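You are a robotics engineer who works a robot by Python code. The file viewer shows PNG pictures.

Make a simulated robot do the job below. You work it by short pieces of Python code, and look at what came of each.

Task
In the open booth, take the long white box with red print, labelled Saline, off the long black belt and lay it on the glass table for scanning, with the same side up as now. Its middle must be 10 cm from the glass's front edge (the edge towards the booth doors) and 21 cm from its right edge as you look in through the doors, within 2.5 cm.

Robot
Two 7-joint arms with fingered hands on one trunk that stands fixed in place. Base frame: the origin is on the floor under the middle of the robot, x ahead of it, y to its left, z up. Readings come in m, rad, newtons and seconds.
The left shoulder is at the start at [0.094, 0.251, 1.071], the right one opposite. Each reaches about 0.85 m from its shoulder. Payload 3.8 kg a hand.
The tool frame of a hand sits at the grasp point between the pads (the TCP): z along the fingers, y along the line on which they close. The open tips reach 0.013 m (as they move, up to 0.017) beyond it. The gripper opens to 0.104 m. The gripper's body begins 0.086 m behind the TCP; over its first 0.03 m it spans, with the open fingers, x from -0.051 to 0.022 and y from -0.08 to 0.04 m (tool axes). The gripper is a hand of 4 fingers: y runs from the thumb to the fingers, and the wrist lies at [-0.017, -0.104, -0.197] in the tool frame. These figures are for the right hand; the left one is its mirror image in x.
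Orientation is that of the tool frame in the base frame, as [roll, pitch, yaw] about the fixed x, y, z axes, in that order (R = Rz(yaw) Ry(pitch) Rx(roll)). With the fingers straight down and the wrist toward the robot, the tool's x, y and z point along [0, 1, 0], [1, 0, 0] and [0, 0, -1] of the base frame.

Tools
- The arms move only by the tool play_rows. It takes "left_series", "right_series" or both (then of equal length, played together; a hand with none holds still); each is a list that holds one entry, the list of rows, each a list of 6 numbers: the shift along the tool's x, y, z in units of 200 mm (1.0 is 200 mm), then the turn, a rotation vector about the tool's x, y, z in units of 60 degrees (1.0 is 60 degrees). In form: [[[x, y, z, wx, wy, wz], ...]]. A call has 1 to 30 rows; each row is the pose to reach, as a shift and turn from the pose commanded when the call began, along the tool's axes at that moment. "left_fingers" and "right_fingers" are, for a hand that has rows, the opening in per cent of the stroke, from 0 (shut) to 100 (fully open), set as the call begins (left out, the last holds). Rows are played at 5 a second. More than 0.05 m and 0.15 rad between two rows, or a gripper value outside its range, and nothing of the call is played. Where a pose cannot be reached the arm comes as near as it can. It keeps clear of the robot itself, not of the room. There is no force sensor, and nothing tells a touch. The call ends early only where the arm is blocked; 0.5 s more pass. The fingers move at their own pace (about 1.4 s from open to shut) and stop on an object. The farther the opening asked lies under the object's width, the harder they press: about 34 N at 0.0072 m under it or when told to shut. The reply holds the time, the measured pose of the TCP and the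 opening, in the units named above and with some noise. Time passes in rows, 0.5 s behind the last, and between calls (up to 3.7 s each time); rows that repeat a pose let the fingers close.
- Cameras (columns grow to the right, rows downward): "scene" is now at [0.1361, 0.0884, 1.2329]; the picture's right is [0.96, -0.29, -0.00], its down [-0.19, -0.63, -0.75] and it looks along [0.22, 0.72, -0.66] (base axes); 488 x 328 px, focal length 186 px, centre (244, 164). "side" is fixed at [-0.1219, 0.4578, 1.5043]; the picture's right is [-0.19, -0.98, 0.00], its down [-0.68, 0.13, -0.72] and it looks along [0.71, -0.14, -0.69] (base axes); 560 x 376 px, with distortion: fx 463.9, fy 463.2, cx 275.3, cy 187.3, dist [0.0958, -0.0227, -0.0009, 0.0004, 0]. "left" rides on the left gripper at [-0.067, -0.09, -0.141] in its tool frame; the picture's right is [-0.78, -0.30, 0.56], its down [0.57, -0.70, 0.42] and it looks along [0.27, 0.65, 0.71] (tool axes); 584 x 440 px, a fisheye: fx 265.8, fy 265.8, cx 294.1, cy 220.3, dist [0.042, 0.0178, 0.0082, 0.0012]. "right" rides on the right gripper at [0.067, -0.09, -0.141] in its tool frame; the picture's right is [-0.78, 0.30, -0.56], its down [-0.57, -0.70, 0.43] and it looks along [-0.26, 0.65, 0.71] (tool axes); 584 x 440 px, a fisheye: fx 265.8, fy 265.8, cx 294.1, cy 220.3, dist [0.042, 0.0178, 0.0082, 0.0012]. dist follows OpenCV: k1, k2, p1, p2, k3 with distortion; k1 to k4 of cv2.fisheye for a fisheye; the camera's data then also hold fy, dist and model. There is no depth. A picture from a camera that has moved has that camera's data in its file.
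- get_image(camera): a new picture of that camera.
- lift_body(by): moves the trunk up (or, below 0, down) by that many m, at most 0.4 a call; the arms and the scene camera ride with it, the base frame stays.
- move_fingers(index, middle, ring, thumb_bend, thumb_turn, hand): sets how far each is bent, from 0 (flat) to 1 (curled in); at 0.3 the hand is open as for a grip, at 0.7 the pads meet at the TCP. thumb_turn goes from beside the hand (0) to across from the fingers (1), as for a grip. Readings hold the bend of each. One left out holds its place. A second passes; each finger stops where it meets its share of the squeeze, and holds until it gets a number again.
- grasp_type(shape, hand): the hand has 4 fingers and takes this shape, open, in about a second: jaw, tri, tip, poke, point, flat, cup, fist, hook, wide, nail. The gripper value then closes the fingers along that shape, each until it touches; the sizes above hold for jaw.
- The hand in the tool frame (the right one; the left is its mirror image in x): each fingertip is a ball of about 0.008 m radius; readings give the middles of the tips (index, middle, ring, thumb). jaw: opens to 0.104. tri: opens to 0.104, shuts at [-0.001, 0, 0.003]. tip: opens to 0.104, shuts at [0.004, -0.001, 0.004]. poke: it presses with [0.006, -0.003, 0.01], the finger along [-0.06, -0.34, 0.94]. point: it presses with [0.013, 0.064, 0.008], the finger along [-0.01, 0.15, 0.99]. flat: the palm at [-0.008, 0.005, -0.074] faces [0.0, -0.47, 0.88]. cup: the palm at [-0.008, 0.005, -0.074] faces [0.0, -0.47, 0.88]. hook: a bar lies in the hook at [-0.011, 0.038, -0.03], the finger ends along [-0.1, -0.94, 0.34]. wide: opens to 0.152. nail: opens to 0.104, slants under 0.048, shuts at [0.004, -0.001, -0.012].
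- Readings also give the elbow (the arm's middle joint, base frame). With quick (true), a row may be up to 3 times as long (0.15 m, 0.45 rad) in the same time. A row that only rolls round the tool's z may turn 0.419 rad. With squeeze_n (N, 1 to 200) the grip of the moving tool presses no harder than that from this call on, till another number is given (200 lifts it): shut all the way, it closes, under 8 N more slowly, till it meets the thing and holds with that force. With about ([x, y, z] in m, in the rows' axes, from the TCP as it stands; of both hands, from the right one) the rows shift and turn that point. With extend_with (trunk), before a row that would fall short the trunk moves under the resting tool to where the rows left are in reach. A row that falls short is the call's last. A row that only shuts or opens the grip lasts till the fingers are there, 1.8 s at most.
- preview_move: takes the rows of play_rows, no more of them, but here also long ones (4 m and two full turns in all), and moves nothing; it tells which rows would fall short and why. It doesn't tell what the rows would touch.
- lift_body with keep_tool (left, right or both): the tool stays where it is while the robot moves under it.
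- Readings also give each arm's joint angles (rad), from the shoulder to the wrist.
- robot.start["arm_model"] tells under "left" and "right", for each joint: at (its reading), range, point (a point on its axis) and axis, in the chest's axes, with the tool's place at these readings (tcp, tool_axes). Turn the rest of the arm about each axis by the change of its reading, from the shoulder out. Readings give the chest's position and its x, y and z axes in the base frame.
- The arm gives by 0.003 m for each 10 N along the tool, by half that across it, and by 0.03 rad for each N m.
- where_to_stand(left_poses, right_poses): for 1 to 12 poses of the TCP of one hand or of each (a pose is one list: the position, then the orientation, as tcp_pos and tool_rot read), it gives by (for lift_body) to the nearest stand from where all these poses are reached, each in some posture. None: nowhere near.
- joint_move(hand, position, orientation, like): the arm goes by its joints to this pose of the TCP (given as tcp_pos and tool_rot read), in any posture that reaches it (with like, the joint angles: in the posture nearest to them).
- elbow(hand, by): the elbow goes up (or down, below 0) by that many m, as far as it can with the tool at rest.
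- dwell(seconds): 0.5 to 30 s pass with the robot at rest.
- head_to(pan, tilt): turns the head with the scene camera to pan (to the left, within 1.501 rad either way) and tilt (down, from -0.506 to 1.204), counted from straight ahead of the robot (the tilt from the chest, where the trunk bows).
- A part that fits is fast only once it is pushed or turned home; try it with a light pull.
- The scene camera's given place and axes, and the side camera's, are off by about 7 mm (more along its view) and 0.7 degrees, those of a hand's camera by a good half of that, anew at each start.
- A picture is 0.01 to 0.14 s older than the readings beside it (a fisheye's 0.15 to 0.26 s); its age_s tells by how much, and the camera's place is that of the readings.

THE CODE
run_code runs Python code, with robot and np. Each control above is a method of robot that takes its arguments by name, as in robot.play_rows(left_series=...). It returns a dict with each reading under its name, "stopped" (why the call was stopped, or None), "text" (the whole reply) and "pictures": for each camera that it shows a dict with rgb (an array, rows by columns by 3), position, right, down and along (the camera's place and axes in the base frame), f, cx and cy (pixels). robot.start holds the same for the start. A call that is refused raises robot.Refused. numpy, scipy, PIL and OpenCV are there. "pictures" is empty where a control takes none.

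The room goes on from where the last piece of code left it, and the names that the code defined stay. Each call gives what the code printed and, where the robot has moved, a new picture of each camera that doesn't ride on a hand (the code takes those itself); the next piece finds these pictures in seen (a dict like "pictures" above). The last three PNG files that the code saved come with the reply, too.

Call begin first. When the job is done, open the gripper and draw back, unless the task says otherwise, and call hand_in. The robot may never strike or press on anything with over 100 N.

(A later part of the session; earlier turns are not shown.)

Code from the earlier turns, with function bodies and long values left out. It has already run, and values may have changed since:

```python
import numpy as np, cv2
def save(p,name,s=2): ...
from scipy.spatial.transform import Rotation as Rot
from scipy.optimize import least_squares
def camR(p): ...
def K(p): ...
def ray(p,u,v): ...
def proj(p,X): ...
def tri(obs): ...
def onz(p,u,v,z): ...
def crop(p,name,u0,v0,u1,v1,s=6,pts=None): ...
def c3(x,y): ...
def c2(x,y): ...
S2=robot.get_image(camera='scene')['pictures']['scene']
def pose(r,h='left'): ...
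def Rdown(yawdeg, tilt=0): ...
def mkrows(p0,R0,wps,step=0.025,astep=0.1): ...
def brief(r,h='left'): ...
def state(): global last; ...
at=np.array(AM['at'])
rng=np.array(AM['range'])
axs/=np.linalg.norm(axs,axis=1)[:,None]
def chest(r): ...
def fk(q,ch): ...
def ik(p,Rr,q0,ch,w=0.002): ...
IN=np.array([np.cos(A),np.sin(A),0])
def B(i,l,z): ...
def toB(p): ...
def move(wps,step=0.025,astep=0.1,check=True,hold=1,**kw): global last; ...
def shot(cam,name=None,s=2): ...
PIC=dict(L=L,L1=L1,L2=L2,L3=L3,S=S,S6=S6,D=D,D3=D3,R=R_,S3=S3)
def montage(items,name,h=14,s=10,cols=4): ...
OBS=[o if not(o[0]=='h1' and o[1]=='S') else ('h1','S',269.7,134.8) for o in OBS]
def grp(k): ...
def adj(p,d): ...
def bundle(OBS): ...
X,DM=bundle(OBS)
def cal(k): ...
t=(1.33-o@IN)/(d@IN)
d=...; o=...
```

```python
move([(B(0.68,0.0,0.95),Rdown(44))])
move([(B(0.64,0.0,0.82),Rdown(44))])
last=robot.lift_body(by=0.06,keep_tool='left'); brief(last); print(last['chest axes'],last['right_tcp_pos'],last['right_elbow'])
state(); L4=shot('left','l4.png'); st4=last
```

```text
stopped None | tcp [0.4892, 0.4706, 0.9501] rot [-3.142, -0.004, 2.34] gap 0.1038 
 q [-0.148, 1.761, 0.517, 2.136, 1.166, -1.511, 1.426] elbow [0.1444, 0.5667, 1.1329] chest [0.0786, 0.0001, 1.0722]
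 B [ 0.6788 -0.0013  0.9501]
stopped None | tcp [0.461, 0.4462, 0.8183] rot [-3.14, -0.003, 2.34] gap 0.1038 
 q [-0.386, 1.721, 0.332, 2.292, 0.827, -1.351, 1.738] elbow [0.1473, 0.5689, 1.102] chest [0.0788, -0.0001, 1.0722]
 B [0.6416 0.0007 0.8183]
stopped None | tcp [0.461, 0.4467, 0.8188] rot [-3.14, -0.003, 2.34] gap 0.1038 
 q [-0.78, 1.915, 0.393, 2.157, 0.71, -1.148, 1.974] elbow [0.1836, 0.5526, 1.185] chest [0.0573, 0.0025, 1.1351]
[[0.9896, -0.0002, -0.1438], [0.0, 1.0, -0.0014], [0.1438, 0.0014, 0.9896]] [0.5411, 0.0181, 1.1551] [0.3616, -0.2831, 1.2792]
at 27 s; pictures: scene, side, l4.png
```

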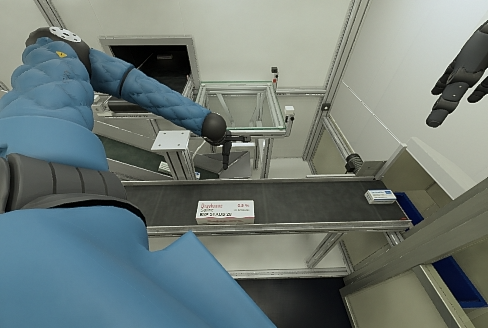

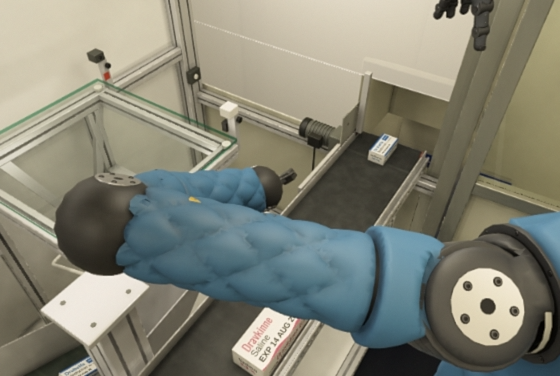

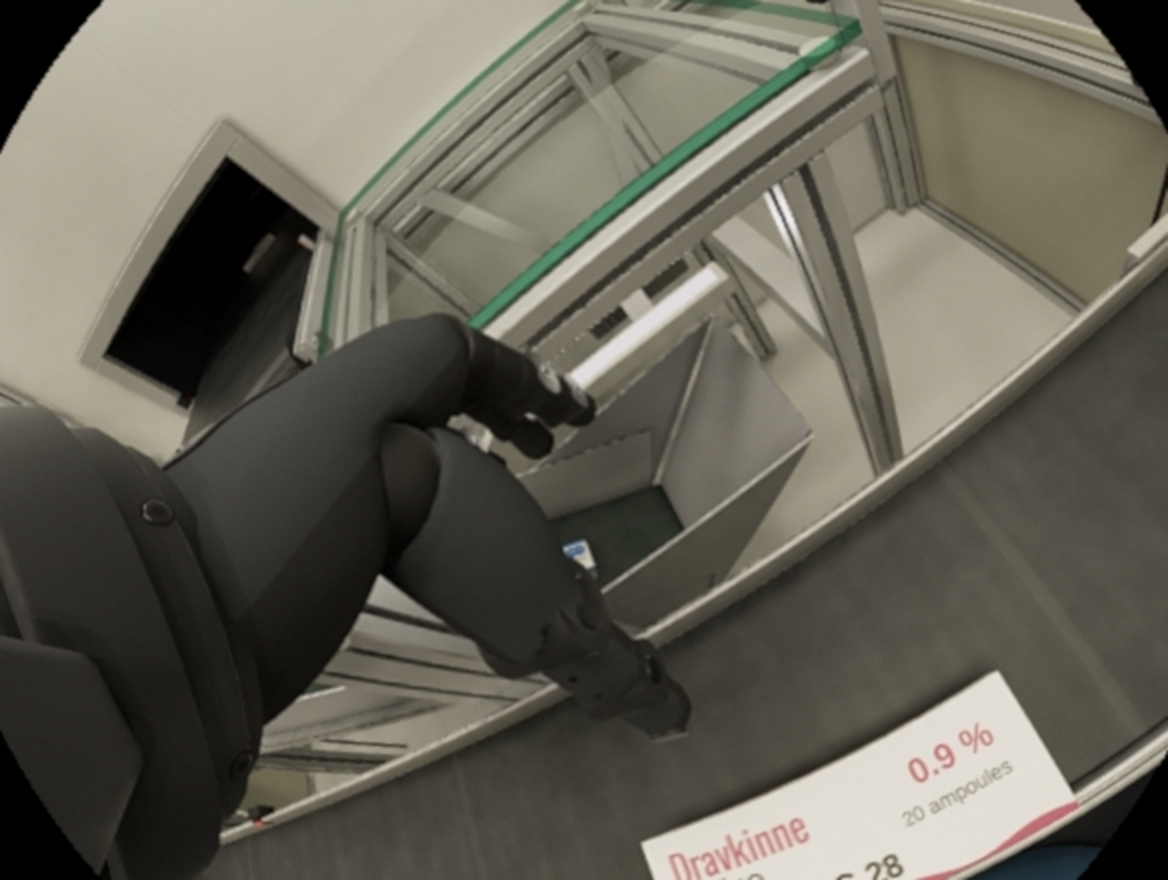

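```python
PIC['L4']=L4
print(proj(cal('L4'),[X['bFL'],X['bFR'],X['bNR'],X['FR']]), c2(640,842),c2(999,670),c2(1080,806),c2(858,17))
last=robot.elbow(hand='left',by=-0.08); brief(last)
move([(B(0.56,0.003,0.76),Rdown(44)),(B(0.5036,0.003,0.72),Rdown(44))],step=0.02)
state(); L5=shot('left','l5.png'); st5=last; PIC['L5']=L5
S7=shot('scene'); PIC['S7']=S7; D5=shot('side'); PIC['D5']=D5
crop(D5,'a.png',200,230,370,376,6)
```

```text
[[318.5239 420.828 ]
 [497.8137 333.9421]
 [539.5702 403.0579]
 [428.9795   9.8033]] (319.75, 420.75) (499.25, 334.75) (539.75, 402.75) (428.75, 8.25)
stopped None | tcp [0.4606, 0.4459, 0.8202] rot [-3.141, 0.0, 2.341] gap 0.1038 
 q [-0.983, 1.778, 0.709, 2.178, 0.703, -1.26, 1.833] elbow [0.1604, 0.5588, 1.1397] chest [0.0598, 0.0013, 1.1267]
stopped None | tcp [0.3583, 0.3517, 0.7197] rot [-3.141, 0.0, 2.337] gap 0.1038 
 q [-1.141, 2.416, 0.22, 2.4, 0.389, -1.326, 2.878] elbow [0.3183, 0.4607, 1.1605] chest [0.0607, 0.0012, 1.1226]
 B [0.5021 0.0041 0.7197]
at 32 s; pictures: scene, side, l5.png, a.png
```

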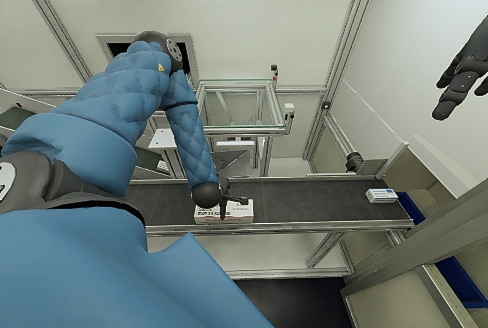

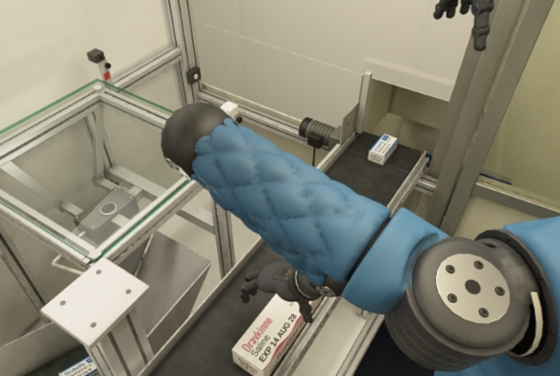

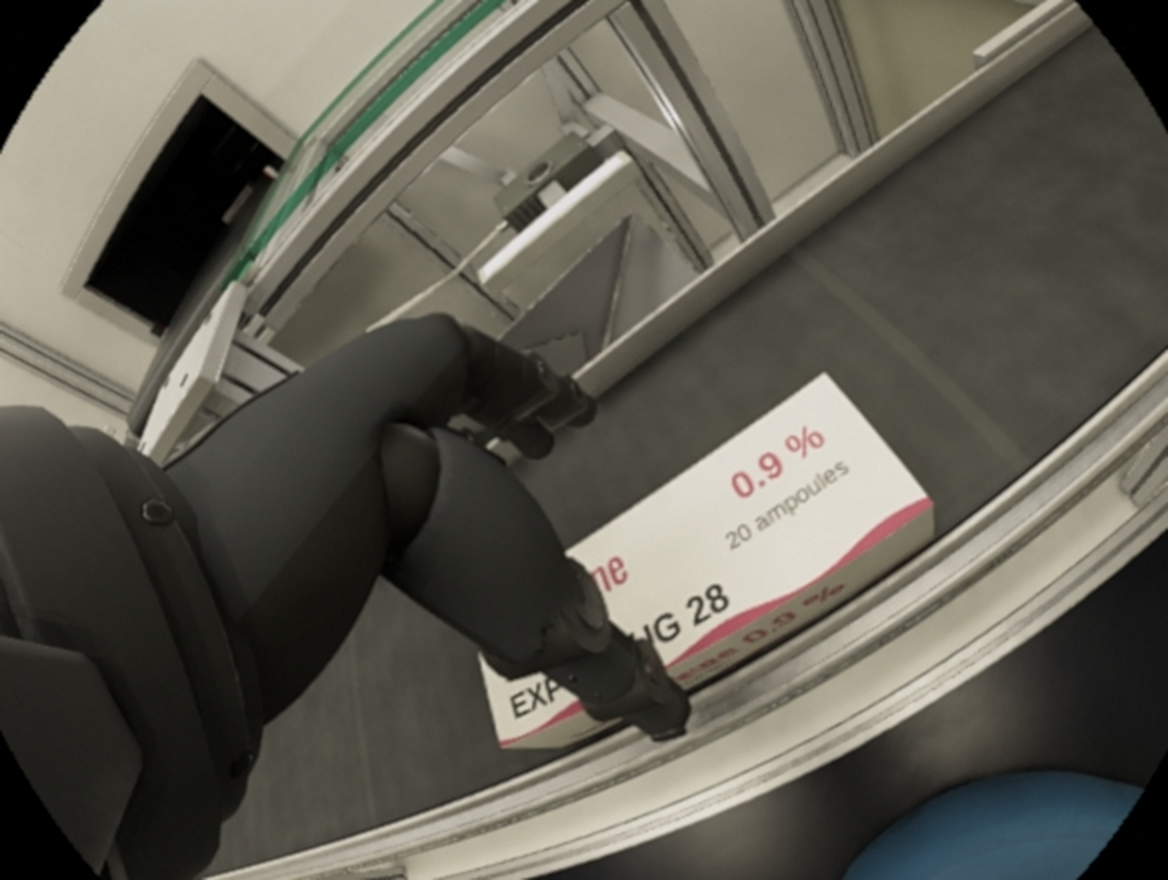

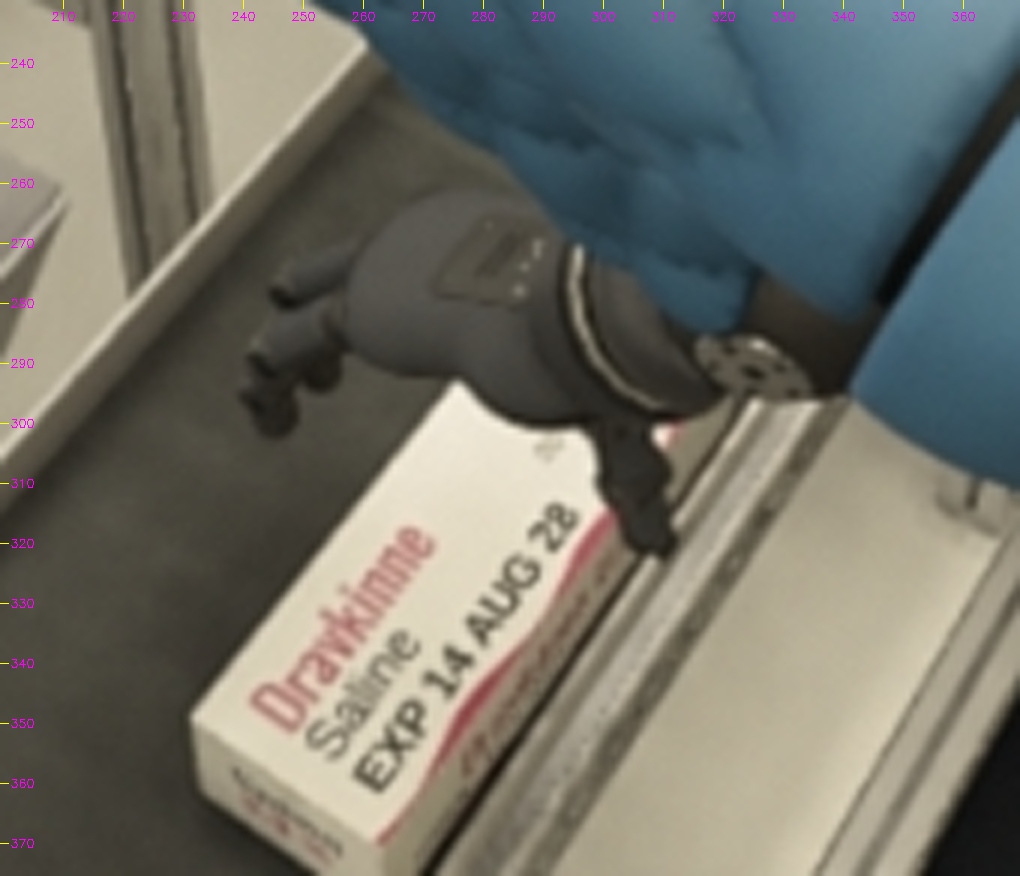

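```python
OBS+=[('bFL','L4',*c2(640,842)),('bFR','L4',*c2(999,670)),('bNR','L4',*c2(1080,806)),('FR','L4',*c2(858,17)),
('bFR','L5',*c2(826,372)),('bNR','L5',*c2(933,503)),('bNL','L5',*c2(501,747)),('bFL','D5',231,348.7),('bNL','D5',262.5,370.3)]
X,DM=bundle(OBS)
for n in ['FR','FL','BR','BL','bFL','bFR','bNL','bNR']: print(n,X[n],toB(X[n]))
for z in [0.625,0.62,0.615,0.61,0.605]:
    print(z,[proj(cal(k),[*X[n][:2],z])[0].round(1) for n,k in [('bNR','L5'),('bNL','L5'),('bFL','D5')]])
print(c2(935,536),c2(562,747),(232.8,361.7))
for k,u,v in [('L5',*c2(800,634)),('L5',*c2(940,538)),('D5',290,350),('L4',*c2(1120,763))]:
    o,d=ray(cal(k),u,v); print(k,[toB(o+d*(z-o[2])/d[2])[:2].round(4) for z in (0.64,0.635,0.63,0.625,0.62)])
crop(L5,'a.png',400,220,520,330,8)
last=robot.elbow(hand='left',by=-0.12); brief(last)
```

```text
rms 0.23414014925871274 []
FR [0.7446 0.3773 0.8242] [ 0.7978 -0.2458  0.8242]
FL [0.4438 0.6782 0.8222] [0.7904 0.1796 0.8222]
BR [1.084  0.7137 0.8229] [ 1.2755 -0.2396  0.8229]
BL [0.7831 1.0184 0.821 ] [1.2708 0.1886 0.821 ]
bFL [0.3098 0.4583 0.6608] [0.5412 0.1145 0.6608]
bFR [0.4598 0.3025 0.6619] [ 0.5409 -0.1018  0.6619]
bNL [0.2566 0.4058 0.6618] [0.4665 0.1137 0.6618]
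bNR [0.4061 0.251  0.662 ] [ 0.4665 -0.1015  0.662 ]
0.625 [array([465.9, 265.2]), array([273.2, 373.2]), array([232. , 358.2])]
0.62 [array([465.9, 266.8]), array([276.1, 373.1]), array([232.1, 359.4])]
0.615 [array([465.9, 268.3]), array([278.9, 373. ]), array([232.3, 360.6])]
0.61 [array([466. , 269.8]), array([281.7, 372.9]), array([232.5, 361.8])]
0.605 [array([466. , 271.3]), array([284.3, 372.9]), array([232.6, 363. ])]
(467.25, 267.75) (280.75, 373.25) (232.8, 361.7)
L5 [array([ 0.4569, -0.032 ]), array([ 0.458 , -0.0313]), array([ 0.459 , -0.0306]), array([ 0.4601, -0.0299]), array([ 0.4611, -0.0292])]
L5 [array([ 0.4587, -0.0999]), array([ 0.4598, -0.1007]), array([ 0.4609, -0.1015]), array([ 0.462 , -0.1024]), array([ 0.4631, -0.1032])]
D5 [array([0.4529, 0.0426]), array([0.4542, 0.0404]), array([0.4556, 0.0383]), array([0.4569, 0.0361]), array([0.4582, 0.034 ])]
L4 [array([ 0.4678, -0.1312]), array([ 0.4666, -0.1323]), array([ 0.4653, -0.1333]), array([ 0.4641, -0.1343]), array([ 0.4628, -0.1353])]
stopped None | tcp [0.3577, 0.3529, 0.7213] rot [3.14, 0.0, 2.335] gap 0.1038 
 q [-1.145, 2.365, 0.253, 2.407, 0.389, -1.349, 2.822] elbow [0.3108, 0.4705, 1.1553] chest [0.0619, 0.0005, 1.12]
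at 33 s; pictures: scene, side, a.png
```

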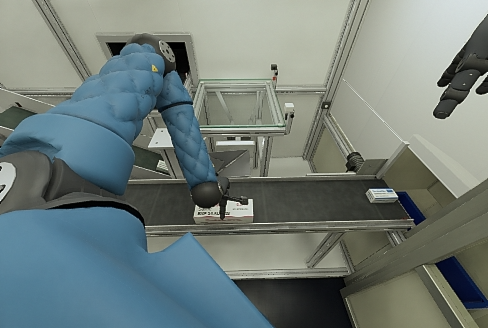

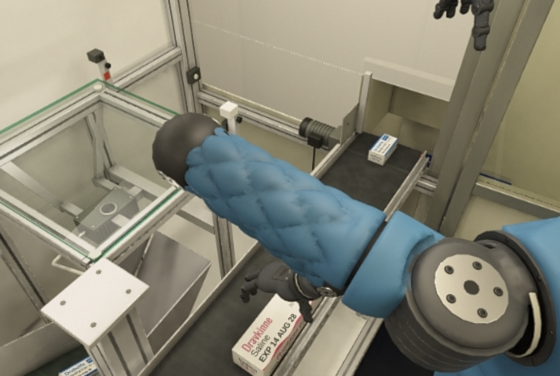

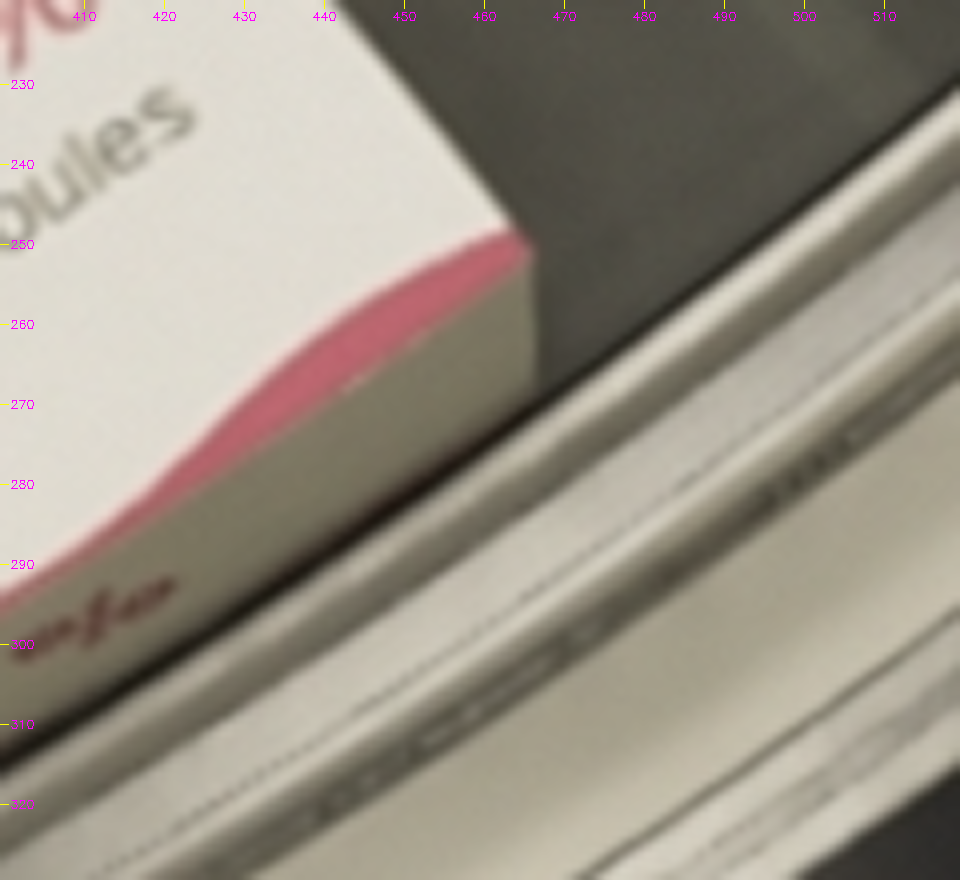

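```python
move([(B(0.5036,0.002,0.675),Rdown(44))],step=0.012)
L6=shot('left','l6.png'); PIC['L6']=L6
p0,R0=pose(last); tips=p0+R0.apply(last['left_fingertips']); print([toB(t) for t in tips])
D6=shot('side'); crop(D6,'a.png',200,230,370,376,6)
```

```text
NOT MOVED left hand would fall short: row 2, 3, 4, 5 (row 2: joint 1, 2, 7 at its end (1 is at the shoulder); short by 0.01 m and 0.0 rad; another posture of the arm reaches the last pose; with extend_with the robot looks for a place from which the rows are in reach)
left fingertips at the last pose, as now bent (base frame): [[0.414, 0.384, 0.67], [0.399, 0.401, 0.669], [0.382, 0.418, 0.673], [0.32, 0.31, 0.672]]
[array([ 0.5612, -0.0073,  0.7185]), array([0.5626, 0.0169, 0.7172]), array([0.5631, 0.0404, 0.7217]), array([0.4422, 0.0046, 0.7207])]
at 33 s; pictures: scene, side, l6.png, a.png
```

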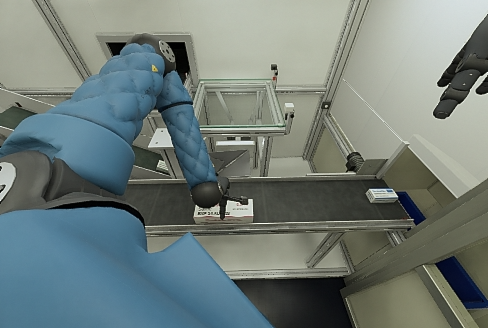

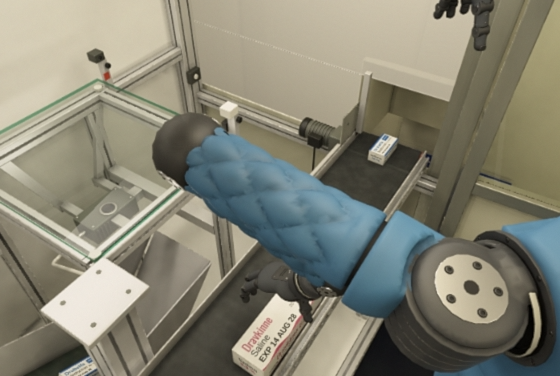

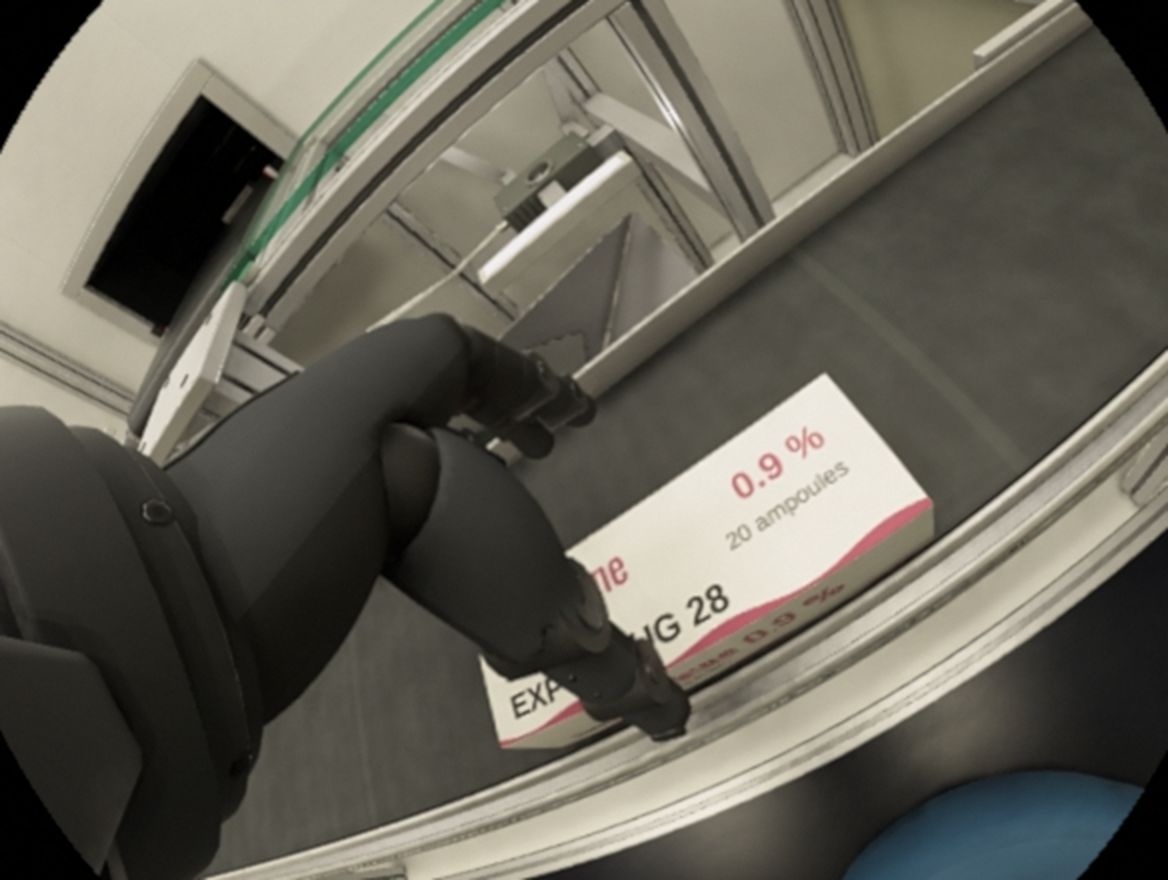

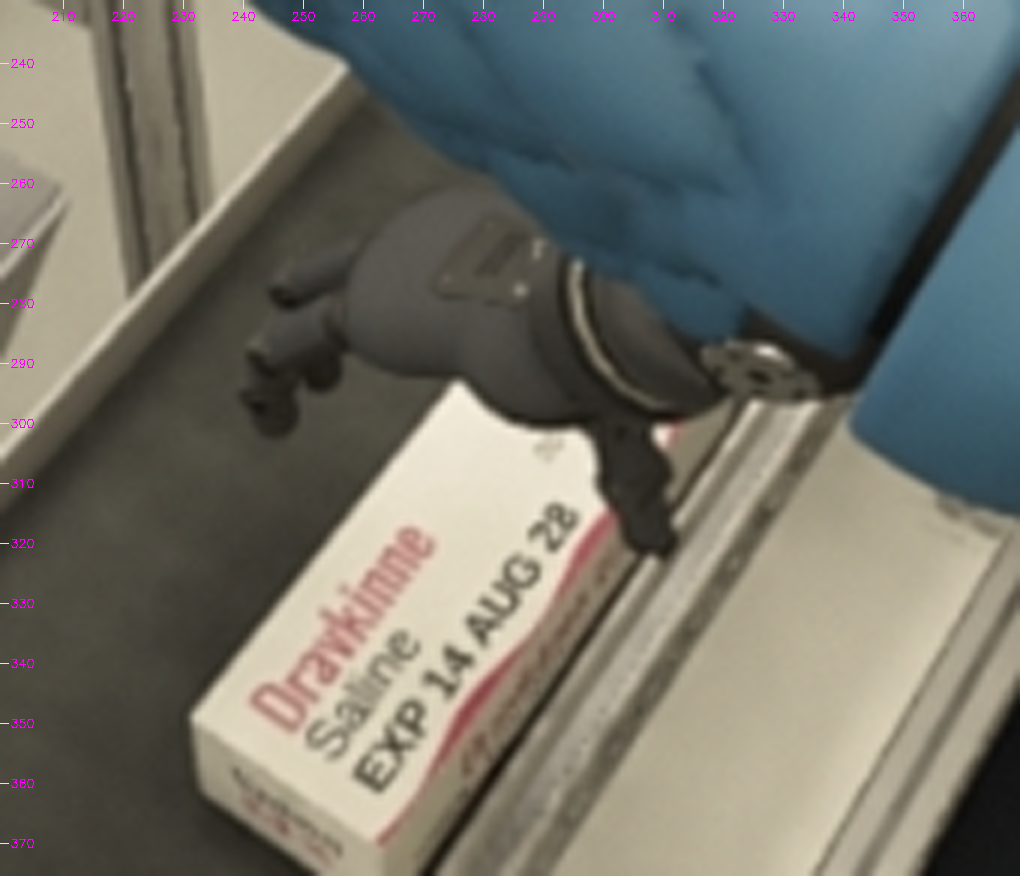

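```python
np.set_printoptions(precision=2)
ch=chest(last)
def swivel_list(p,Rr,q0):
    out=[]
    q,e=ik(p,Rr,q0,ch,1e-4)
    J=fk(q,ch)[2];s,w,el=J[1],J[5],J[3];a=(w-s)/np.linalg.norm(w-s)
    for ang in np.radians(np.arange(0,150,15)):
        tgt=s+Rot.from_rotvec(-a*ang*sg).apply(el-s)
        def f(x):
            aa,b,JJ=fk(x,ch);return np.r_[aa-p,0.3*(Rr.inv()*b).as_rotvec(),0.1*(JJ[3]-tgt)]
        r=least_squares(f,q);q=r.x
        print(' ',q,toB(fk(q,ch)[2][3]),'ok' if (q>rng[:,0]).all() and (q<rng[:,1]).all() else 'LIMIT')
sg=1
for p,q0 in [(B(0.5036,0.002,0.72),last['left_joint angles']),(B(0.64,0,0.82),[-0.78,1.915,0.393,2.157,0.71,-1.148,1.974]),(B(0.68,0,0.95),[-0.148,1.761,0.517,2.136,1.166,-1.511,1.426])]:
    print(toB(p));swivel_list(p,Rdown(44),np.array(q0))
```

```text
[0.5  0.   0.72]
  [-1.14  2.37  0.25  2.39  0.4  -1.33  2.82] [0.55 0.12 1.15] ok
  [-1.27  2.15  0.47  2.39  0.37 -1.42  2.59] [0.55 0.18 1.12] LIMIT
  [-1.58  1.97  0.86  2.39  0.32 -1.51  2.35] [0.53 0.24 1.08] LIMIT
  [-2.23  1.88  1.58  2.39  0.25 -1.58  2.11] [0.5  0.28 1.03] LIMIT
  [-2.86  1.97  2.3   2.39  0.16 -1.63  1.86] [0.46 0.31 0.98] LIMIT
  [-3.16  2.16  2.68  2.39  0.07 -1.66  1.61] [0.41 0.32 0.93] LIMIT
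  [-3.29  2.38  2.89  2.39 -0.03 -1.66  1.36] [0.35 0.31 0.88] LIMIT
  [-3.34  2.61  3.04  2.39 -0.13 -1.64  1.11] [0.29 0.29 0.85] LIMIT
  [-3.35  2.85  3.16  2.39 -0.22 -1.6   0.86] [0.24 0.25 0.82] LIMIT
  [-3.33  3.08  3.27  2.39 -0.29 -1.54  0.62] [0.19 0.2  0.81] LIMIT
[ 0.64 -0.    0.82]
  [-0.72  1.88  0.4   2.18  0.74 -1.18  1.92] [0.51 0.27 1.17] ok
  [-1.47  1.72  1.27  2.18  0.69 -1.34  1.73] [0.5  0.3  1.11] LIMIT
  [-2.64  1.81  2.56  2.18  0.62 -1.48  1.54] [0.48 0.31 1.04] LIMIT
  [-2.89  2.02  2.94  2.18  0.51 -1.61  1.34] [0.46 0.3  0.98] LIMIT
  [-2.94  2.24  3.12  2.18  0.39 -1.72  1.12] [0.43 0.28 0.92] LIMIT
  [-2.93  2.46  3.24  2.18  0.24 -1.79  0.89] [0.4  0.24 0.87] LIMIT
  [-2.89  2.68  3.36  2.18  0.08 -1.83  0.64] [0.37 0.19 0.84] LIMIT
  [-2.82  2.9   3.47  2.18 -0.09 -1.82  0.4 ] [0.35 0.13 0.82] LIMIT
  [-2.74  3.1   3.6   2.18 -0.26 -1.78  0.16] [0.32 0.07 0.81] LIMIT
  [-2.62  3.3   3.74  2.18 -0.4  -1.7  -0.07] [0.3  0.01 0.83] LIMIT
[0.68 0.   0.95]
  [-0.34  1.82  0.46  2.09  1.08 -1.34  1.51] [0.49 0.3  1.19] ok
  [-1.43  1.7   1.68  2.09  0.98 -1.54  1.39] [0.5  0.3  1.12] LIMIT
  [-2.35  1.84  2.74  2.09  0.85 -1.73  1.25] [0.5  0.29 1.06] LIMIT
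  [-2.51  2.05  3.02  2.09  0.69 -1.89  1.08] [0.5  0.26 1.  ] LIMIT
  [-2.52  2.27  3.18  2.09  0.5  -2.02  0.87] [0.49 0.22 0.95] LIMIT
  [-2.49  2.49  3.31  2.09  0.26 -2.11  0.62] [0.47 0.17 0.91] LIMIT
  [-2.44  2.7   3.42  2.09 -0.   -2.14  0.35] [0.46 0.11 0.89] LIMIT
  [-2.36  2.9   3.54  2.09 -0.26 -2.11  0.08] [0.44 0.05 0.88] LIMIT
  [-2.26  3.1   3.67  2.09 -0.5  -2.02 -0.17] [ 0.42 -0.02  0.9 ] LIMIT
  [-2.14  3.28  3.82  2.09 -0.7  -1.89 -0.37] [ 0.4  -0.07  0.92] LIMIT
at 33 s; pictures: none, as the robot has not moved
```

```python
for p,Rr,q0 in [(B(0.70,0.15,1.03),Rdown(44),[0,1.6,0.6,2.0,1.1,-1.6,1.2]),(B(0.76,0.18,1.03),Rdown(44),[0,1.6,0.6,1.8,1.1,-1.6,1.2]),(B(0.70,0.12,1.03),Rdown(20),[0,1.6,0.6,2.0,1.1,-1.6,1.2])]:
    print(toB(p));swivel_list(p,Rr,np.array(q0))
print('low branch')
q=np.array([0.5,0.9,0.6,2.0,0.7,-1.9,0.8])
for p in [B(0.70,0.15,1.03),B(0.69,0.08,0.95),B(0.66,0.02,0.88),B(0.64,0,0.82),B(0.56,0,0.76),B(0.5036,0,0.72),B(0.5036,0,0.65),B(0.56,0,0.76),B(0.64,0,0.82),B(0.66,0,0.92),B(0.78,-0.02,0.92),B(0.894,-0.034,0.92),B(0.894,-0.034,0.86)]:
    q,e=ik(p,Rdown(44),q,ch,0.003);print(toB(p),q,round(e,4),toB(fk(q,ch)[2][3]))
```

```text
[0.7  0.15 1.03]
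  [-0.1   1.28  0.88  2.    0.98 -1.82  0.77] [0.45 0.35 1.04] ok
  [ 0.3   1.12  0.65  2.    0.8  -2.    0.62] [0.47 0.31 1.  ] ok
  [ 0.55  0.95  0.6   2.    0.58 -2.14  0.42] [0.48 0.26 0.97] LIMIT
  [ 0.73  0.77  0.61  2.    0.3  -2.24  0.16] [0.49 0.2  0.95] LIMIT
  [ 0.89  0.6   0.66  2.   -0.02 -2.27 -0.13] [0.5  0.14 0.94] LIMIT
  [ 1.05  0.44  0.73  2.   -0.33 -2.23 -0.42] [0.51 0.07 0.96] LIMIT
  [ 1.21  0.28  0.83  2.   -0.6  -2.13 -0.67] [0.5  0.02 0.99] LIMIT
  [ 1.38  0.15  0.95  2.   -0.82 -1.98 -0.86] [ 0.5  -0.03  1.03] ok
  [ 1.56  0.04  1.08  2.   -1.   -1.8  -1.01] [ 0.49 -0.07  1.08] ok
  [ 1.75 -0.05  1.24  2.   -1.14 -1.6  -1.12] [ 0.47 -0.09  1.14] ok
[0.76 0.18 1.03]
  [-0.07  1.34  0.81  1.74  0.98 -1.66  0.62] [0.46 0.35 1.06] ok
  [ 0.35  1.19  0.59  1.74  0.8  -1.82  0.49] [0.47 0.31 1.02] ok
  [ 0.58  1.03  0.55  1.74  0.58 -1.96  0.32] [0.49 0.27 0.99] ok
  [ 0.76  0.87  0.59  1.74  0.34 -2.05  0.11] [0.5  0.22 0.97] LIMIT
  [ 0.92  0.71  0.65  1.74  0.07 -2.09 -0.12] [0.51 0.16 0.97] LIMIT
  [ 1.07  0.56  0.74  1.74 -0.21 -2.08 -0.35] [0.52 0.11 0.98] LIMIT
  [ 1.23  0.43  0.84  1.74 -0.47 -2.01 -0.57] [0.52 0.06 1.  ] ok
  [ 1.39  0.31  0.96  1.74 -0.7  -1.89 -0.76] [0.52 0.01 1.03] ok
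  [ 1.56  0.21  1.1   1.74 -0.9  -1.74 -0.91] [ 0.51 -0.02  1.08] ok
  [ 1.74  0.13  1.24  1.74 -1.07 -1.57 -1.02] [ 0.51 -0.04  1.13] ok
[0.7  0.12 1.03]
  [-0.05  1.27  0.84  1.94  1.17 -1.67  0.4 ] [0.45 0.35 1.04] ok
  [ 0.33  1.11  0.65  1.94  1.02 -1.87  0.3 ] [0.47 0.31 1.  ] ok
  [ 0.57  0.94  0.6   1.94  0.82 -2.05  0.15] [0.48 0.26 0.97] LIMIT
  [ 0.75  0.77  0.62  1.94  0.58 -2.19 -0.05] [0.5  0.2  0.95] LIMIT
  [ 0.91  0.61  0.68  1.94  0.28 -2.28 -0.31] [0.51 0.14 0.95] LIMIT
  [ 1.07  0.45  0.76  1.94 -0.05 -2.31 -0.6 ] [0.51 0.08 0.96] LIMIT
  [ 1.23  0.31  0.86  1.94 -0.38 -2.26 -0.89] [0.51 0.02 0.99] LIMIT
  [ 1.4   0.18  0.98  1.94 -0.66 -2.15 -1.13] [ 0.5  -0.03  1.04] LIMIT
  [ 1.59  0.08  1.11  1.94 -0.89 -1.99 -1.31] [ 0.49 -0.06  1.09] ok
  [ 1.78 -0.    1.27  1.94 -1.07 -1.81 -1.44] [ 0.48 -0.08  1.14] ok
low branch
[0.7  0.15 1.03] [ 0.32  1.11  0.64  2.    0.79 -2.01  0.6 ] 0.0 [0.47 0.31 1.  ]
[0.69 0.08 0.95] [ 0.3   0.98  0.4   2.11  0.63 -1.91  0.78] 0.0 [0.46 0.29 0.95]
[0.66 0.02 0.88] [ 0.3   0.85  0.15  2.18  0.44 -1.86  0.92] 0.0 [0.44 0.26 0.92]
[ 0.64 -0.    0.82] [ 0.2   0.78  0.05  2.18  0.31 -1.76  0.99] 0.0 [0.42 0.26 0.89]
[ 0.56 -0.    0.76] [-0.04  0.69 -0.04  2.34  0.1  -1.71  1.12] 0.0 [0.36 0.29 0.87]
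[ 0.5  -0.    0.72] [-0.17  0.63 -0.17  2.38 -0.09 -1.66  1.22] 0.0 [0.32 0.3  0.86]
[ 0.5  -0.    0.65] [-0.21  0.58 -0.24  2.19 -0.19 -1.45  1.29] 0.0 [0.3  0.3  0.85]
[ 0.56 -0.    0.76] [-0.04  0.71 -0.05  2.34  0.11 -1.71  1.14] 0.0 [0.36 0.29 0.87]
[ 0.64 -0.    0.82] [ 0.2   0.79  0.04  2.18  0.32 -1.76  1.01] 0.0 [0.42 0.26 0.89]
[ 0.66 -0.    0.92] [ 0.49  0.87  0.06  2.16  0.48 -1.98  0.94] 0.0 [0.47 0.24 0.93]
[ 0.78 -0.02  0.92] [ 0.8   0.83 -0.11  1.65  0.41 -1.74  0.73] 0.0 [0.51 0.19 0.96]
[ 0.89 -0.03  0.92] [ 1.21  0.7  -0.25  0.95  0.3  -1.42  0.48] 0.0001 [0.54 0.11 1.02]
[ 0.89 -0.03  0.86] [ 1.1   0.69 -0.24  0.92  0.3  -1.3   0.52] 0.0 [0.53 0.11 0.99]
at 33 s; pictures: none, as the robot has not moved
```

```python
np.set_printoptions(precision=4)
ok=move([(B(0.56,0.003,0.77),Rdown(44)),(B(0.64,0.0,0.83),Rdown(44)),(B(0.68,0.02,0.95),Rdown(44)),(B(0.74,0.17,1.02),Rdown(44))],step=0.025)
if ok:
    last=robot.elbow(hand='left',by=1.01-last['left_elbow'][2]); brief(last)
```

```text
stopped None | tcp [0.4148, 0.638, 1.0183] rot [-3.141, 0.001, 2.338] gap 0.1038 
 q [0.407, 2.279, -0.616, 1.854, 1.639, -0.696, 0.956] elbow [0.0482, 0.5068, 1.3161] chest [0.0618, 0.0017, 1.1222]
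 B [0.7416 0.1708 1.0183]
stopped None | tcp [0.4144, 0.6384, 1.0179] rot [-3.141, 0.001, 2.338] gap 0.1038 
 q [2.574, 1.784, -1.962, 1.854, 1.058, -1.587, 0.744] elbow [0.0589, 0.5691, 1.0848] chest [0.0588, 0.0022, 1.1241]
at 42 s; pictures: scene, side
```

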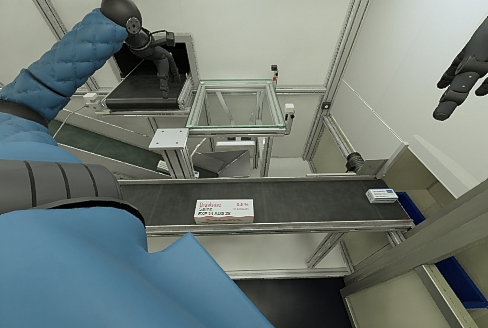

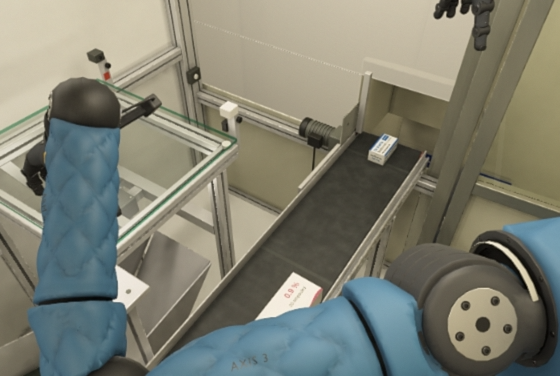

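```python
ch=chest(last);qa=np.array(last['left_joint angles']);p0,R0=pose(last)
qb,e=ik(p0,R0,np.array([0.4,1.15,0.58,1.85,0.8,-1.85,0.5]),ch,0.002);print(qb,e)
for t in np.linspace(0,1,9):
    p,Rr,J=fk(qa+(qb-qa)*t,ch);print(toB(p),toB(J[3]),toB(J[5]),round((R0.inv()*Rr).magnitude(),2))
```

```text
[ 0.3276  1.1118  0.614   1.8381  0.7443 -1.8763  0.5004] 3.0132146485276515e-06
[0.737  0.1733 1.0216] [0.4376 0.3727 1.0833] [0.6325 0.1902 1.2181] 0.0
[0.7457 0.1759 1.0706] [0.4464 0.3679 1.1135] [0.6236 0.1747 1.2575] 0.14
[0.7508 0.1564 1.1084] [0.4611 0.3535 1.133 ] [0.6155 0.1479 1.2857] 0.25
[0.7528 0.1266 1.1295] [0.4781 0.334  1.1383] [0.6097 0.1201 1.3007] 0.32
[0.7527 0.0987 1.1331] [0.4935 0.3143 1.1286] [0.608  0.1002 1.3032] 0.34
[0.7522 0.0832 1.121 ] [0.5031 0.299  1.1055] [0.6121 0.0944 1.2944] 0.32
[0.7521 0.0876 1.0954] [0.5035 0.292  1.0727] [0.6214 0.1065 1.2755] 0.26
[0.7504 0.1163 1.0594] [0.492  0.2954 1.0355] [0.6322 0.1379 1.2476] 0.15
[0.7416 0.1714 1.0179] [0.4674 0.3101 1.0005] [0.6373 0.1885 1.2146] 0.0
at 42 s; pictures: none, as the robot has not moved
```

```python
last=robot.joint_move(hand='left',position=[float(x) for x in p0],orientation=[float(x) for x in R0.as_euler('xyz')],like=[float(x) for x in qb]); brief(last)
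if last['left_joint angles'][1]<1.35 and not last['stopped']:
    move([(B(0.69,0.06,0.95),Rdown(44)),(B(0.65,0.0,0.86),Rdown(44))])
```

```text
stopped None | tcp [0.4156, 0.6384, 1.018] rot [-3.137, 0.004, 2.339] gap 0.1038 
 q [1.194, 1.861, -0.829, 1.848, 1.299, -1.299, 0.859] elbow [0.03, 0.5664, 1.1619] chest [0.0651, 0.0012, 1.1094]
at 48 s; pictures: scene, side
```

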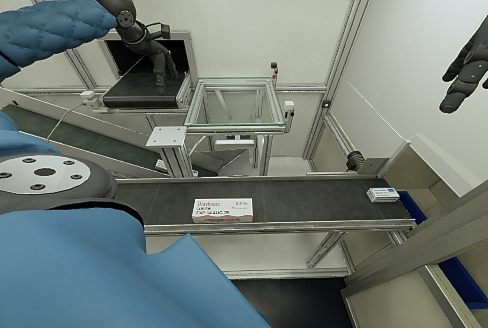

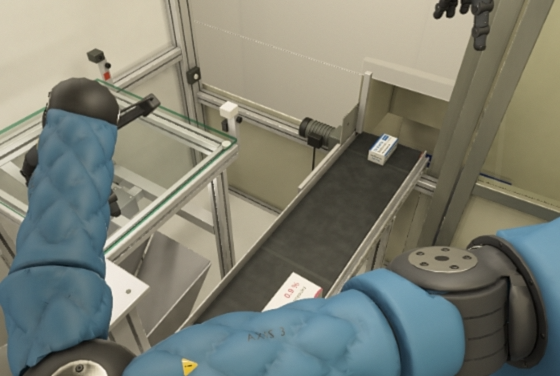

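```python
print(last['text'])
np.set_printoptions(precision=2)
ch=chest(last)
for sg in (1,-1):
    print(sg);swivel_list(*pose(last),np.array(last['left_joint angles']))
```

```text
clock: 47.7
left_tcp_pos: [0.4156, 0.6384, 1.018]
left_tool_rot: [-3.137, 0.004, 2.339]
left_finger_gap: 0.1038
left_shape: jaw
left_bend: [0.3, 0.3, 0.3, 0.3, 0.98]
left_fingertips: [[-0.0125, 0.0588, 0.0029], [0.0117, 0.0601, 0.0042], [0.0353, 0.0605, -0.0003], [-0.001, -0.0603, 0.0005]]
left_joint angles: [1.194, 1.861, -0.829, 1.848, 1.299, -1.299, 0.859]
left_elbow: [0.03, 0.5664, 1.1619]
right_tcp_pos: [0.541, 0.0176, 1.1554]
right_tool_rot: [-3.139, 0.002, 1.57]
right_finger_gap: 0.1036
right_shape: jaw
right_bend: [0.3, 0.3, 0.3, 0.3, 0.98]
right_fingertips: [[0.0117, 0.0589, 0.0029], [-0.0112, 0.0598, 0.0035], [-0.0349, 0.0603, -0.0004], [0.0004, -0.0597, 0.001]]
right_joint angles: [2.253, 0.178, -1.447, 1.489, -1.705, 1.66, -1.847]
right_elbow: [0.3612, -0.2818, 1.2707]
trunk travel left (down, up): [-0.273, 0.483]
chest position: [0.0651, 0.0012, 1.1094]
chest axes: [[0.9862, -0.0003, -0.1657], [0.0, 1.0, -0.0018], [0.1657, 0.0018, 0.9862]]
head pan, tilt: [0.749, 0.799]
1
  [ 1.19  1.84 -0.82  1.83  1.29 -1.3   0.85] [0.42 0.38 1.16] ok
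  [ 2.02  1.75 -1.47  1.83  1.15 -1.51  0.78] [0.44 0.38 1.1 ] ok
  [ 2.97  1.81 -2.23  1.83  1.   -1.69  0.67] [0.45 0.35 1.05] LIMIT
  [ 3.43  1.96 -2.49  1.83  0.82 -1.86  0.54] [0.47 0.32 1.01] LIMIT
  [ 3.68  2.12 -2.55  1.83  0.61 -2.01  0.37] [0.49 0.27 0.97] LIMIT
  [ 3.87  2.29 -2.54  1.83  0.36 -2.11  0.15] [0.5  0.22 0.95] LIMIT
  [ 4.04  2.45 -2.48  1.83  0.08 -2.15 -0.09] [0.51 0.16 0.95] LIMIT
  [ 4.19  2.6  -2.4   1.83 -0.21 -2.14 -0.35] [0.52 0.1  0.96] LIMIT
  [ 4.35  2.74 -2.31  1.83 -0.48 -2.06 -0.58] [0.52 0.05 0.98] LIMIT
  [ 4.52  2.87 -2.19  1.83 -0.71 -1.94 -0.78] [0.52 0.   1.02] LIMIT
-1
  [ 1.19  1.84 -0.82  1.83  1.29 -1.3   0.85] [0.42 0.38 1.16] ok
  [ 0.8   1.99 -0.62  1.83  1.43 -1.09  0.9 ] [0.41 0.37 1.21] ok
  [ 0.56  2.16 -0.59  1.83  1.57 -0.88  0.92] [0.39 0.35 1.27] ok
  [ 0.38  2.32 -0.61  1.83  1.73 -0.67  0.89] [0.39 0.32 1.32] ok
  [ 0.22  2.48 -0.67  1.83  1.98 -0.46  0.78] [0.39 0.27 1.35] ok
  [ 0.06  2.64 -0.76  1.83  2.47 -0.29  0.42] [0.39 0.22 1.38] LIMIT
  [-0.1   2.77 -0.86  1.83  3.41 -0.24 -0.4 ] [0.39 0.16 1.38] LIMIT
  [-0.26  2.89 -0.98  1.83  4.12 -0.37 -0.98] [0.41 0.1  1.38] LIMIT
  [-0.44  2.99 -1.11  1.83  4.45 -0.57 -1.18] [0.42 0.05 1.36] LIMIT
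  [-0.62  3.07 -1.26  1.83  4.64 -0.78 -1.24] [ 0.44 -0.    1.33] LIMIT
at 48 s; pictures: none, as the robot has not moved
```

```python
qs=np.linspace(1.3,1.9,601)
def ax3(q2): return Rot.from_rotvec(axs[1]*(q2-at[1])).apply(axs[2])
q2s=qs[np.argmax([abs(ax3(q)@axs[0]) for q in qs])];print('q2s',q2s,abs(ax3(q2s)@axs[0]))
def ikfix(p,Rr,q0,q2):
    def f(x):
        a,b,_=fk(x,ch);return np.r_[a-p,0.3*(Rr.inv()*b).as_rotvec(),0.1*(x[1]-q2)]
    s=least_squares(f,q0);return s.x,np.linalg.norm(s.fun)
for l in [0.17,0.14,0.12,0.10,0.08,0.06,0.04,0.02]:
    p=B(0.72,l,1.01)
    a,e=ikfix(p,Rdown(44),np.array([0.2,1.95,0.2,1.9,1.4,-1.1,1.0]),q2s+0.4)
    b,e2=ikfix(p,Rdown(44),np.array([0.3,1.15,0.6,1.9,0.8,-1.8,0.6]),q2s-0.4)
    print(l,a,round(e,4),b,round(e2,4))
```

```text
q2s 1.571 0.9999999967140575
0.17 [ 1.02  1.97 -0.78  1.93  1.35 -1.17  0.94] 0.0 [ 0.12  1.17  0.78  1.93  0.86 -1.87  0.6 ] 0.0
0.14 [ 0.8   1.97 -0.59  1.95  1.35 -1.15  1.04] 0.0 [ 0.28  1.17  0.59  1.95  0.83 -1.9   0.66] 0.0
0.12 [ 0.66  1.97 -0.47  1.95  1.35 -1.15  1.09] 0.0 [ 0.38  1.17  0.47  1.95  0.81 -1.91  0.7 ] 0.0
0.1 [ 0.53  1.97 -0.35  1.96  1.35 -1.15  1.15] 0.0 [ 0.48  1.17  0.35  1.95  0.8  -1.92  0.75] 0.0
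0.08 [ 0.39  1.97 -0.22  1.95  1.34 -1.16  1.2 ] 0.0 [ 0.59  1.17  0.22  1.95  0.8  -1.93  0.8 ] 0.0
0.06 [ 0.26  1.97 -0.08  1.94  1.34 -1.18  1.24] 0.0 [ 0.69  1.17  0.08  1.94  0.79 -1.93  0.85] 0.0
0.04 [ 0.12  1.97  0.06  1.93  1.33 -1.21  1.28] 0.0 [ 0.8   1.17 -0.06  1.93  0.8  -1.92  0.9 ] 0.0
0.02 [-0.02  1.97  0.21  1.92  1.32 -1.24  1.32] 0.0 [ 0.92  1.17 -0.21  1.92  0.81 -1.91  0.95] 0.0
at 48 s; pictures: none, as the robot has not moved
```

```python
np.set_printoptions(precision=4)
last=robot.elbow(hand='left',by=0.06); brief(last)
move([(B(0.72,0.05,1.01),Rdown(44))],step=0.02)
```

```text
stopped None | tcp [0.4154, 0.6382, 1.0183] rot [-3.137, 0.004, 2.339] gap 0.1038 
 q [0.808, 2.018, -0.637, 1.848, 1.435, -1.08, 0.906] elbow [0.0244, 0.55, 1.2204] chest [0.0651, 0.0012, 1.1089]
stopped None | tcp [0.4822, 0.5354, 1.0087] rot [3.136, -0.008, 2.339] gap 0.1038 
 q [0.194, 1.812, 0.11, 1.963, 1.234, -1.368, 1.229] elbow [0.1096, 0.5624, 1.1907] chest [0.0652, 0.0011, 1.1096]
 B [0.7188 0.0502 1.0087]
at 51 s; pictures: scene, side
```

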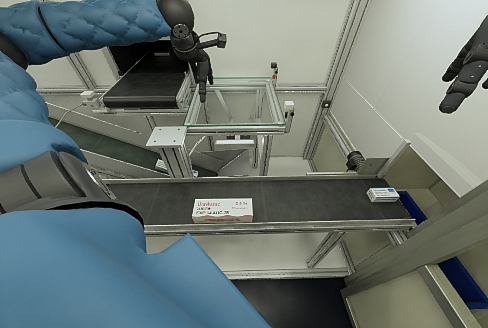

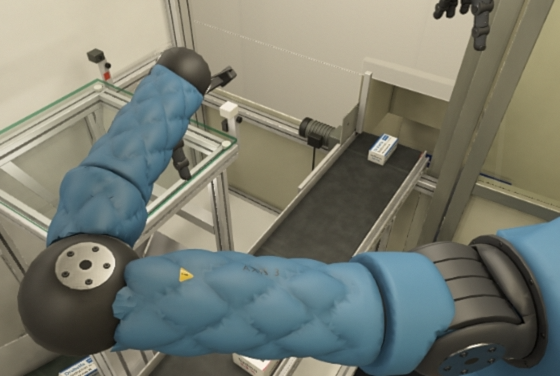

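```python
move([(B(0.719,0.0595,1.009),Rdown(44))],step=0.005)
last=robot.elbow(hand='left',by=-0.17); brief(last)
```

```text
stopped None | tcp [0.4755, 0.5418, 1.0103] rot [-3.135, 0.003, 2.339] gap 0.1038 
 q [0.3, 1.759, 0.045, 1.958, 1.225, -1.407, 1.182] elbow [0.0994, 0.5667, 1.1705] chest [0.0653, 0.001, 1.1096]
 B [0.7184 0.0594 1.0103]
stopped None | tcp [0.4755, 0.5419, 1.0104] rot [-3.135, 0.003, 2.339] gap 0.1038 
 q [0.176, 1.649, 0.243, 1.958, 1.155, -1.51, 1.14] elbow [0.1076, 0.5713, 1.1416] chest [0.0643, 0.0017, 1.1133]
at 54 s; pictures: scene, side
```

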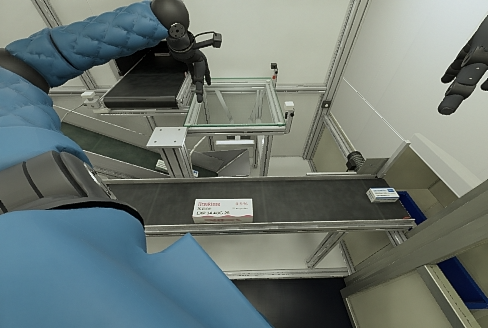

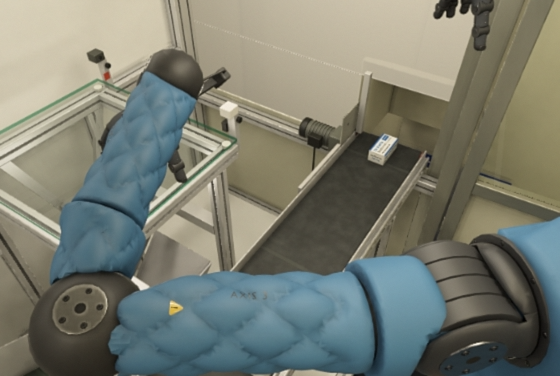

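```python
print(last['text'][:200])
move([(B(0.715,0.10,1.01),Rdown(44))],step=0.015)
```

```text
clock: 53.8
left_tcp_pos: [0.4755, 0.5419, 1.0104]
left_tool_rot: [-3.135, 0.003, 2.339]
left_finger_gap: 0.1038
left_shape: jaw
left_bend: [0.3, 0.3, 0.3, 0.3, 0.98]
left_fingertips: [[-0.0125, 0.058
stopped None | tcp [0.4437, 0.5713, 1.0075] rot [3.141, 0.004, 2.342] gap 0.1038 
 q [0.208, 1.311, 0.485, 1.99, 0.941, -1.791, 0.878] elbow [0.1106, 0.5655, 1.0446] chest [0.0642, 0.0017, 1.1133]
 B [0.716  0.1027 1.0075]
at 55 s; pictures: scene, side
```

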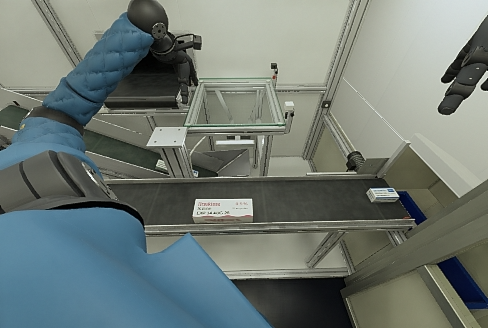

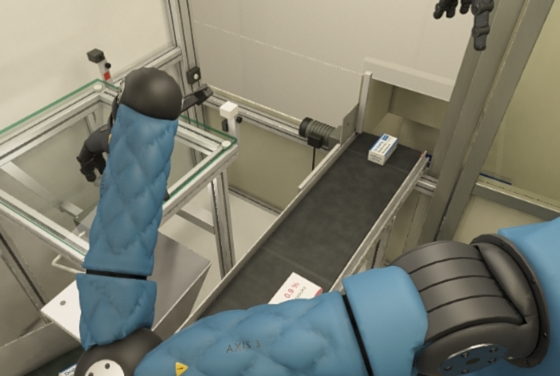

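```python
last=robot.elbow(hand='left',by=-0.04); brief(last)
move([(B(0.69,0.06,0.94),Rdown(44))])
if last['left_joint angles'][1]>1.1:
    last=robot.elbow(hand='left',by=-0.05); brief(last)
move([(B(0.64,0.0,0.84),Rdown(44))])
print(toB(last['left_elbow']))
```

```text
stopped None | tcp [0.4437, 0.5711, 1.0078] rot [3.141, 0.006, 2.342] gap 0.1038 
 q [0.415, 1.164, 0.405, 1.99, 0.808, -1.92, 0.763] elbow [0.1337, 0.5496, 1.0071] chest [0.0641, 0.0025, 1.1138]
stopped None | tcp [0.456, 0.519, 0.9402] rot [-3.14, 0.0, 2.331] gap 0.1038 
 q [0.213, 1.22, 0.288, 2.126, 0.81, -1.752, 1.035] elbow [0.1148, 0.5596, 1.0099] chest [0.0642, 0.0024, 1.1133]
 B [0.6885 0.0566 0.9402]
stopped None | tcp [0.4565, 0.5201, 0.9407] rot [3.136, -0.004, 2.33] gap 0.1038 
 q [0.342, 1.033, 0.293, 2.126, 0.663, -1.894, 0.873] elbow [0.136, 0.5322, 0.9593] chest [0.0641, 0.001, 1.1124]
stopped None | tcp [0.4588, 0.4455, 0.8402] rot [3.139, 0.002, 2.343] gap 0.1038 
 q [0.241, 0.984, -0.012, 2.234, 0.478, -1.773, 1.171] elbow [0.1241, 0.517, 0.9326] chest [0.0657, 0.0017, 1.1132]
 B [0.6395 0.0018 0.8402]
[0.4484 0.2857 0.9326]
at 60 s; pictures: scene, side
```

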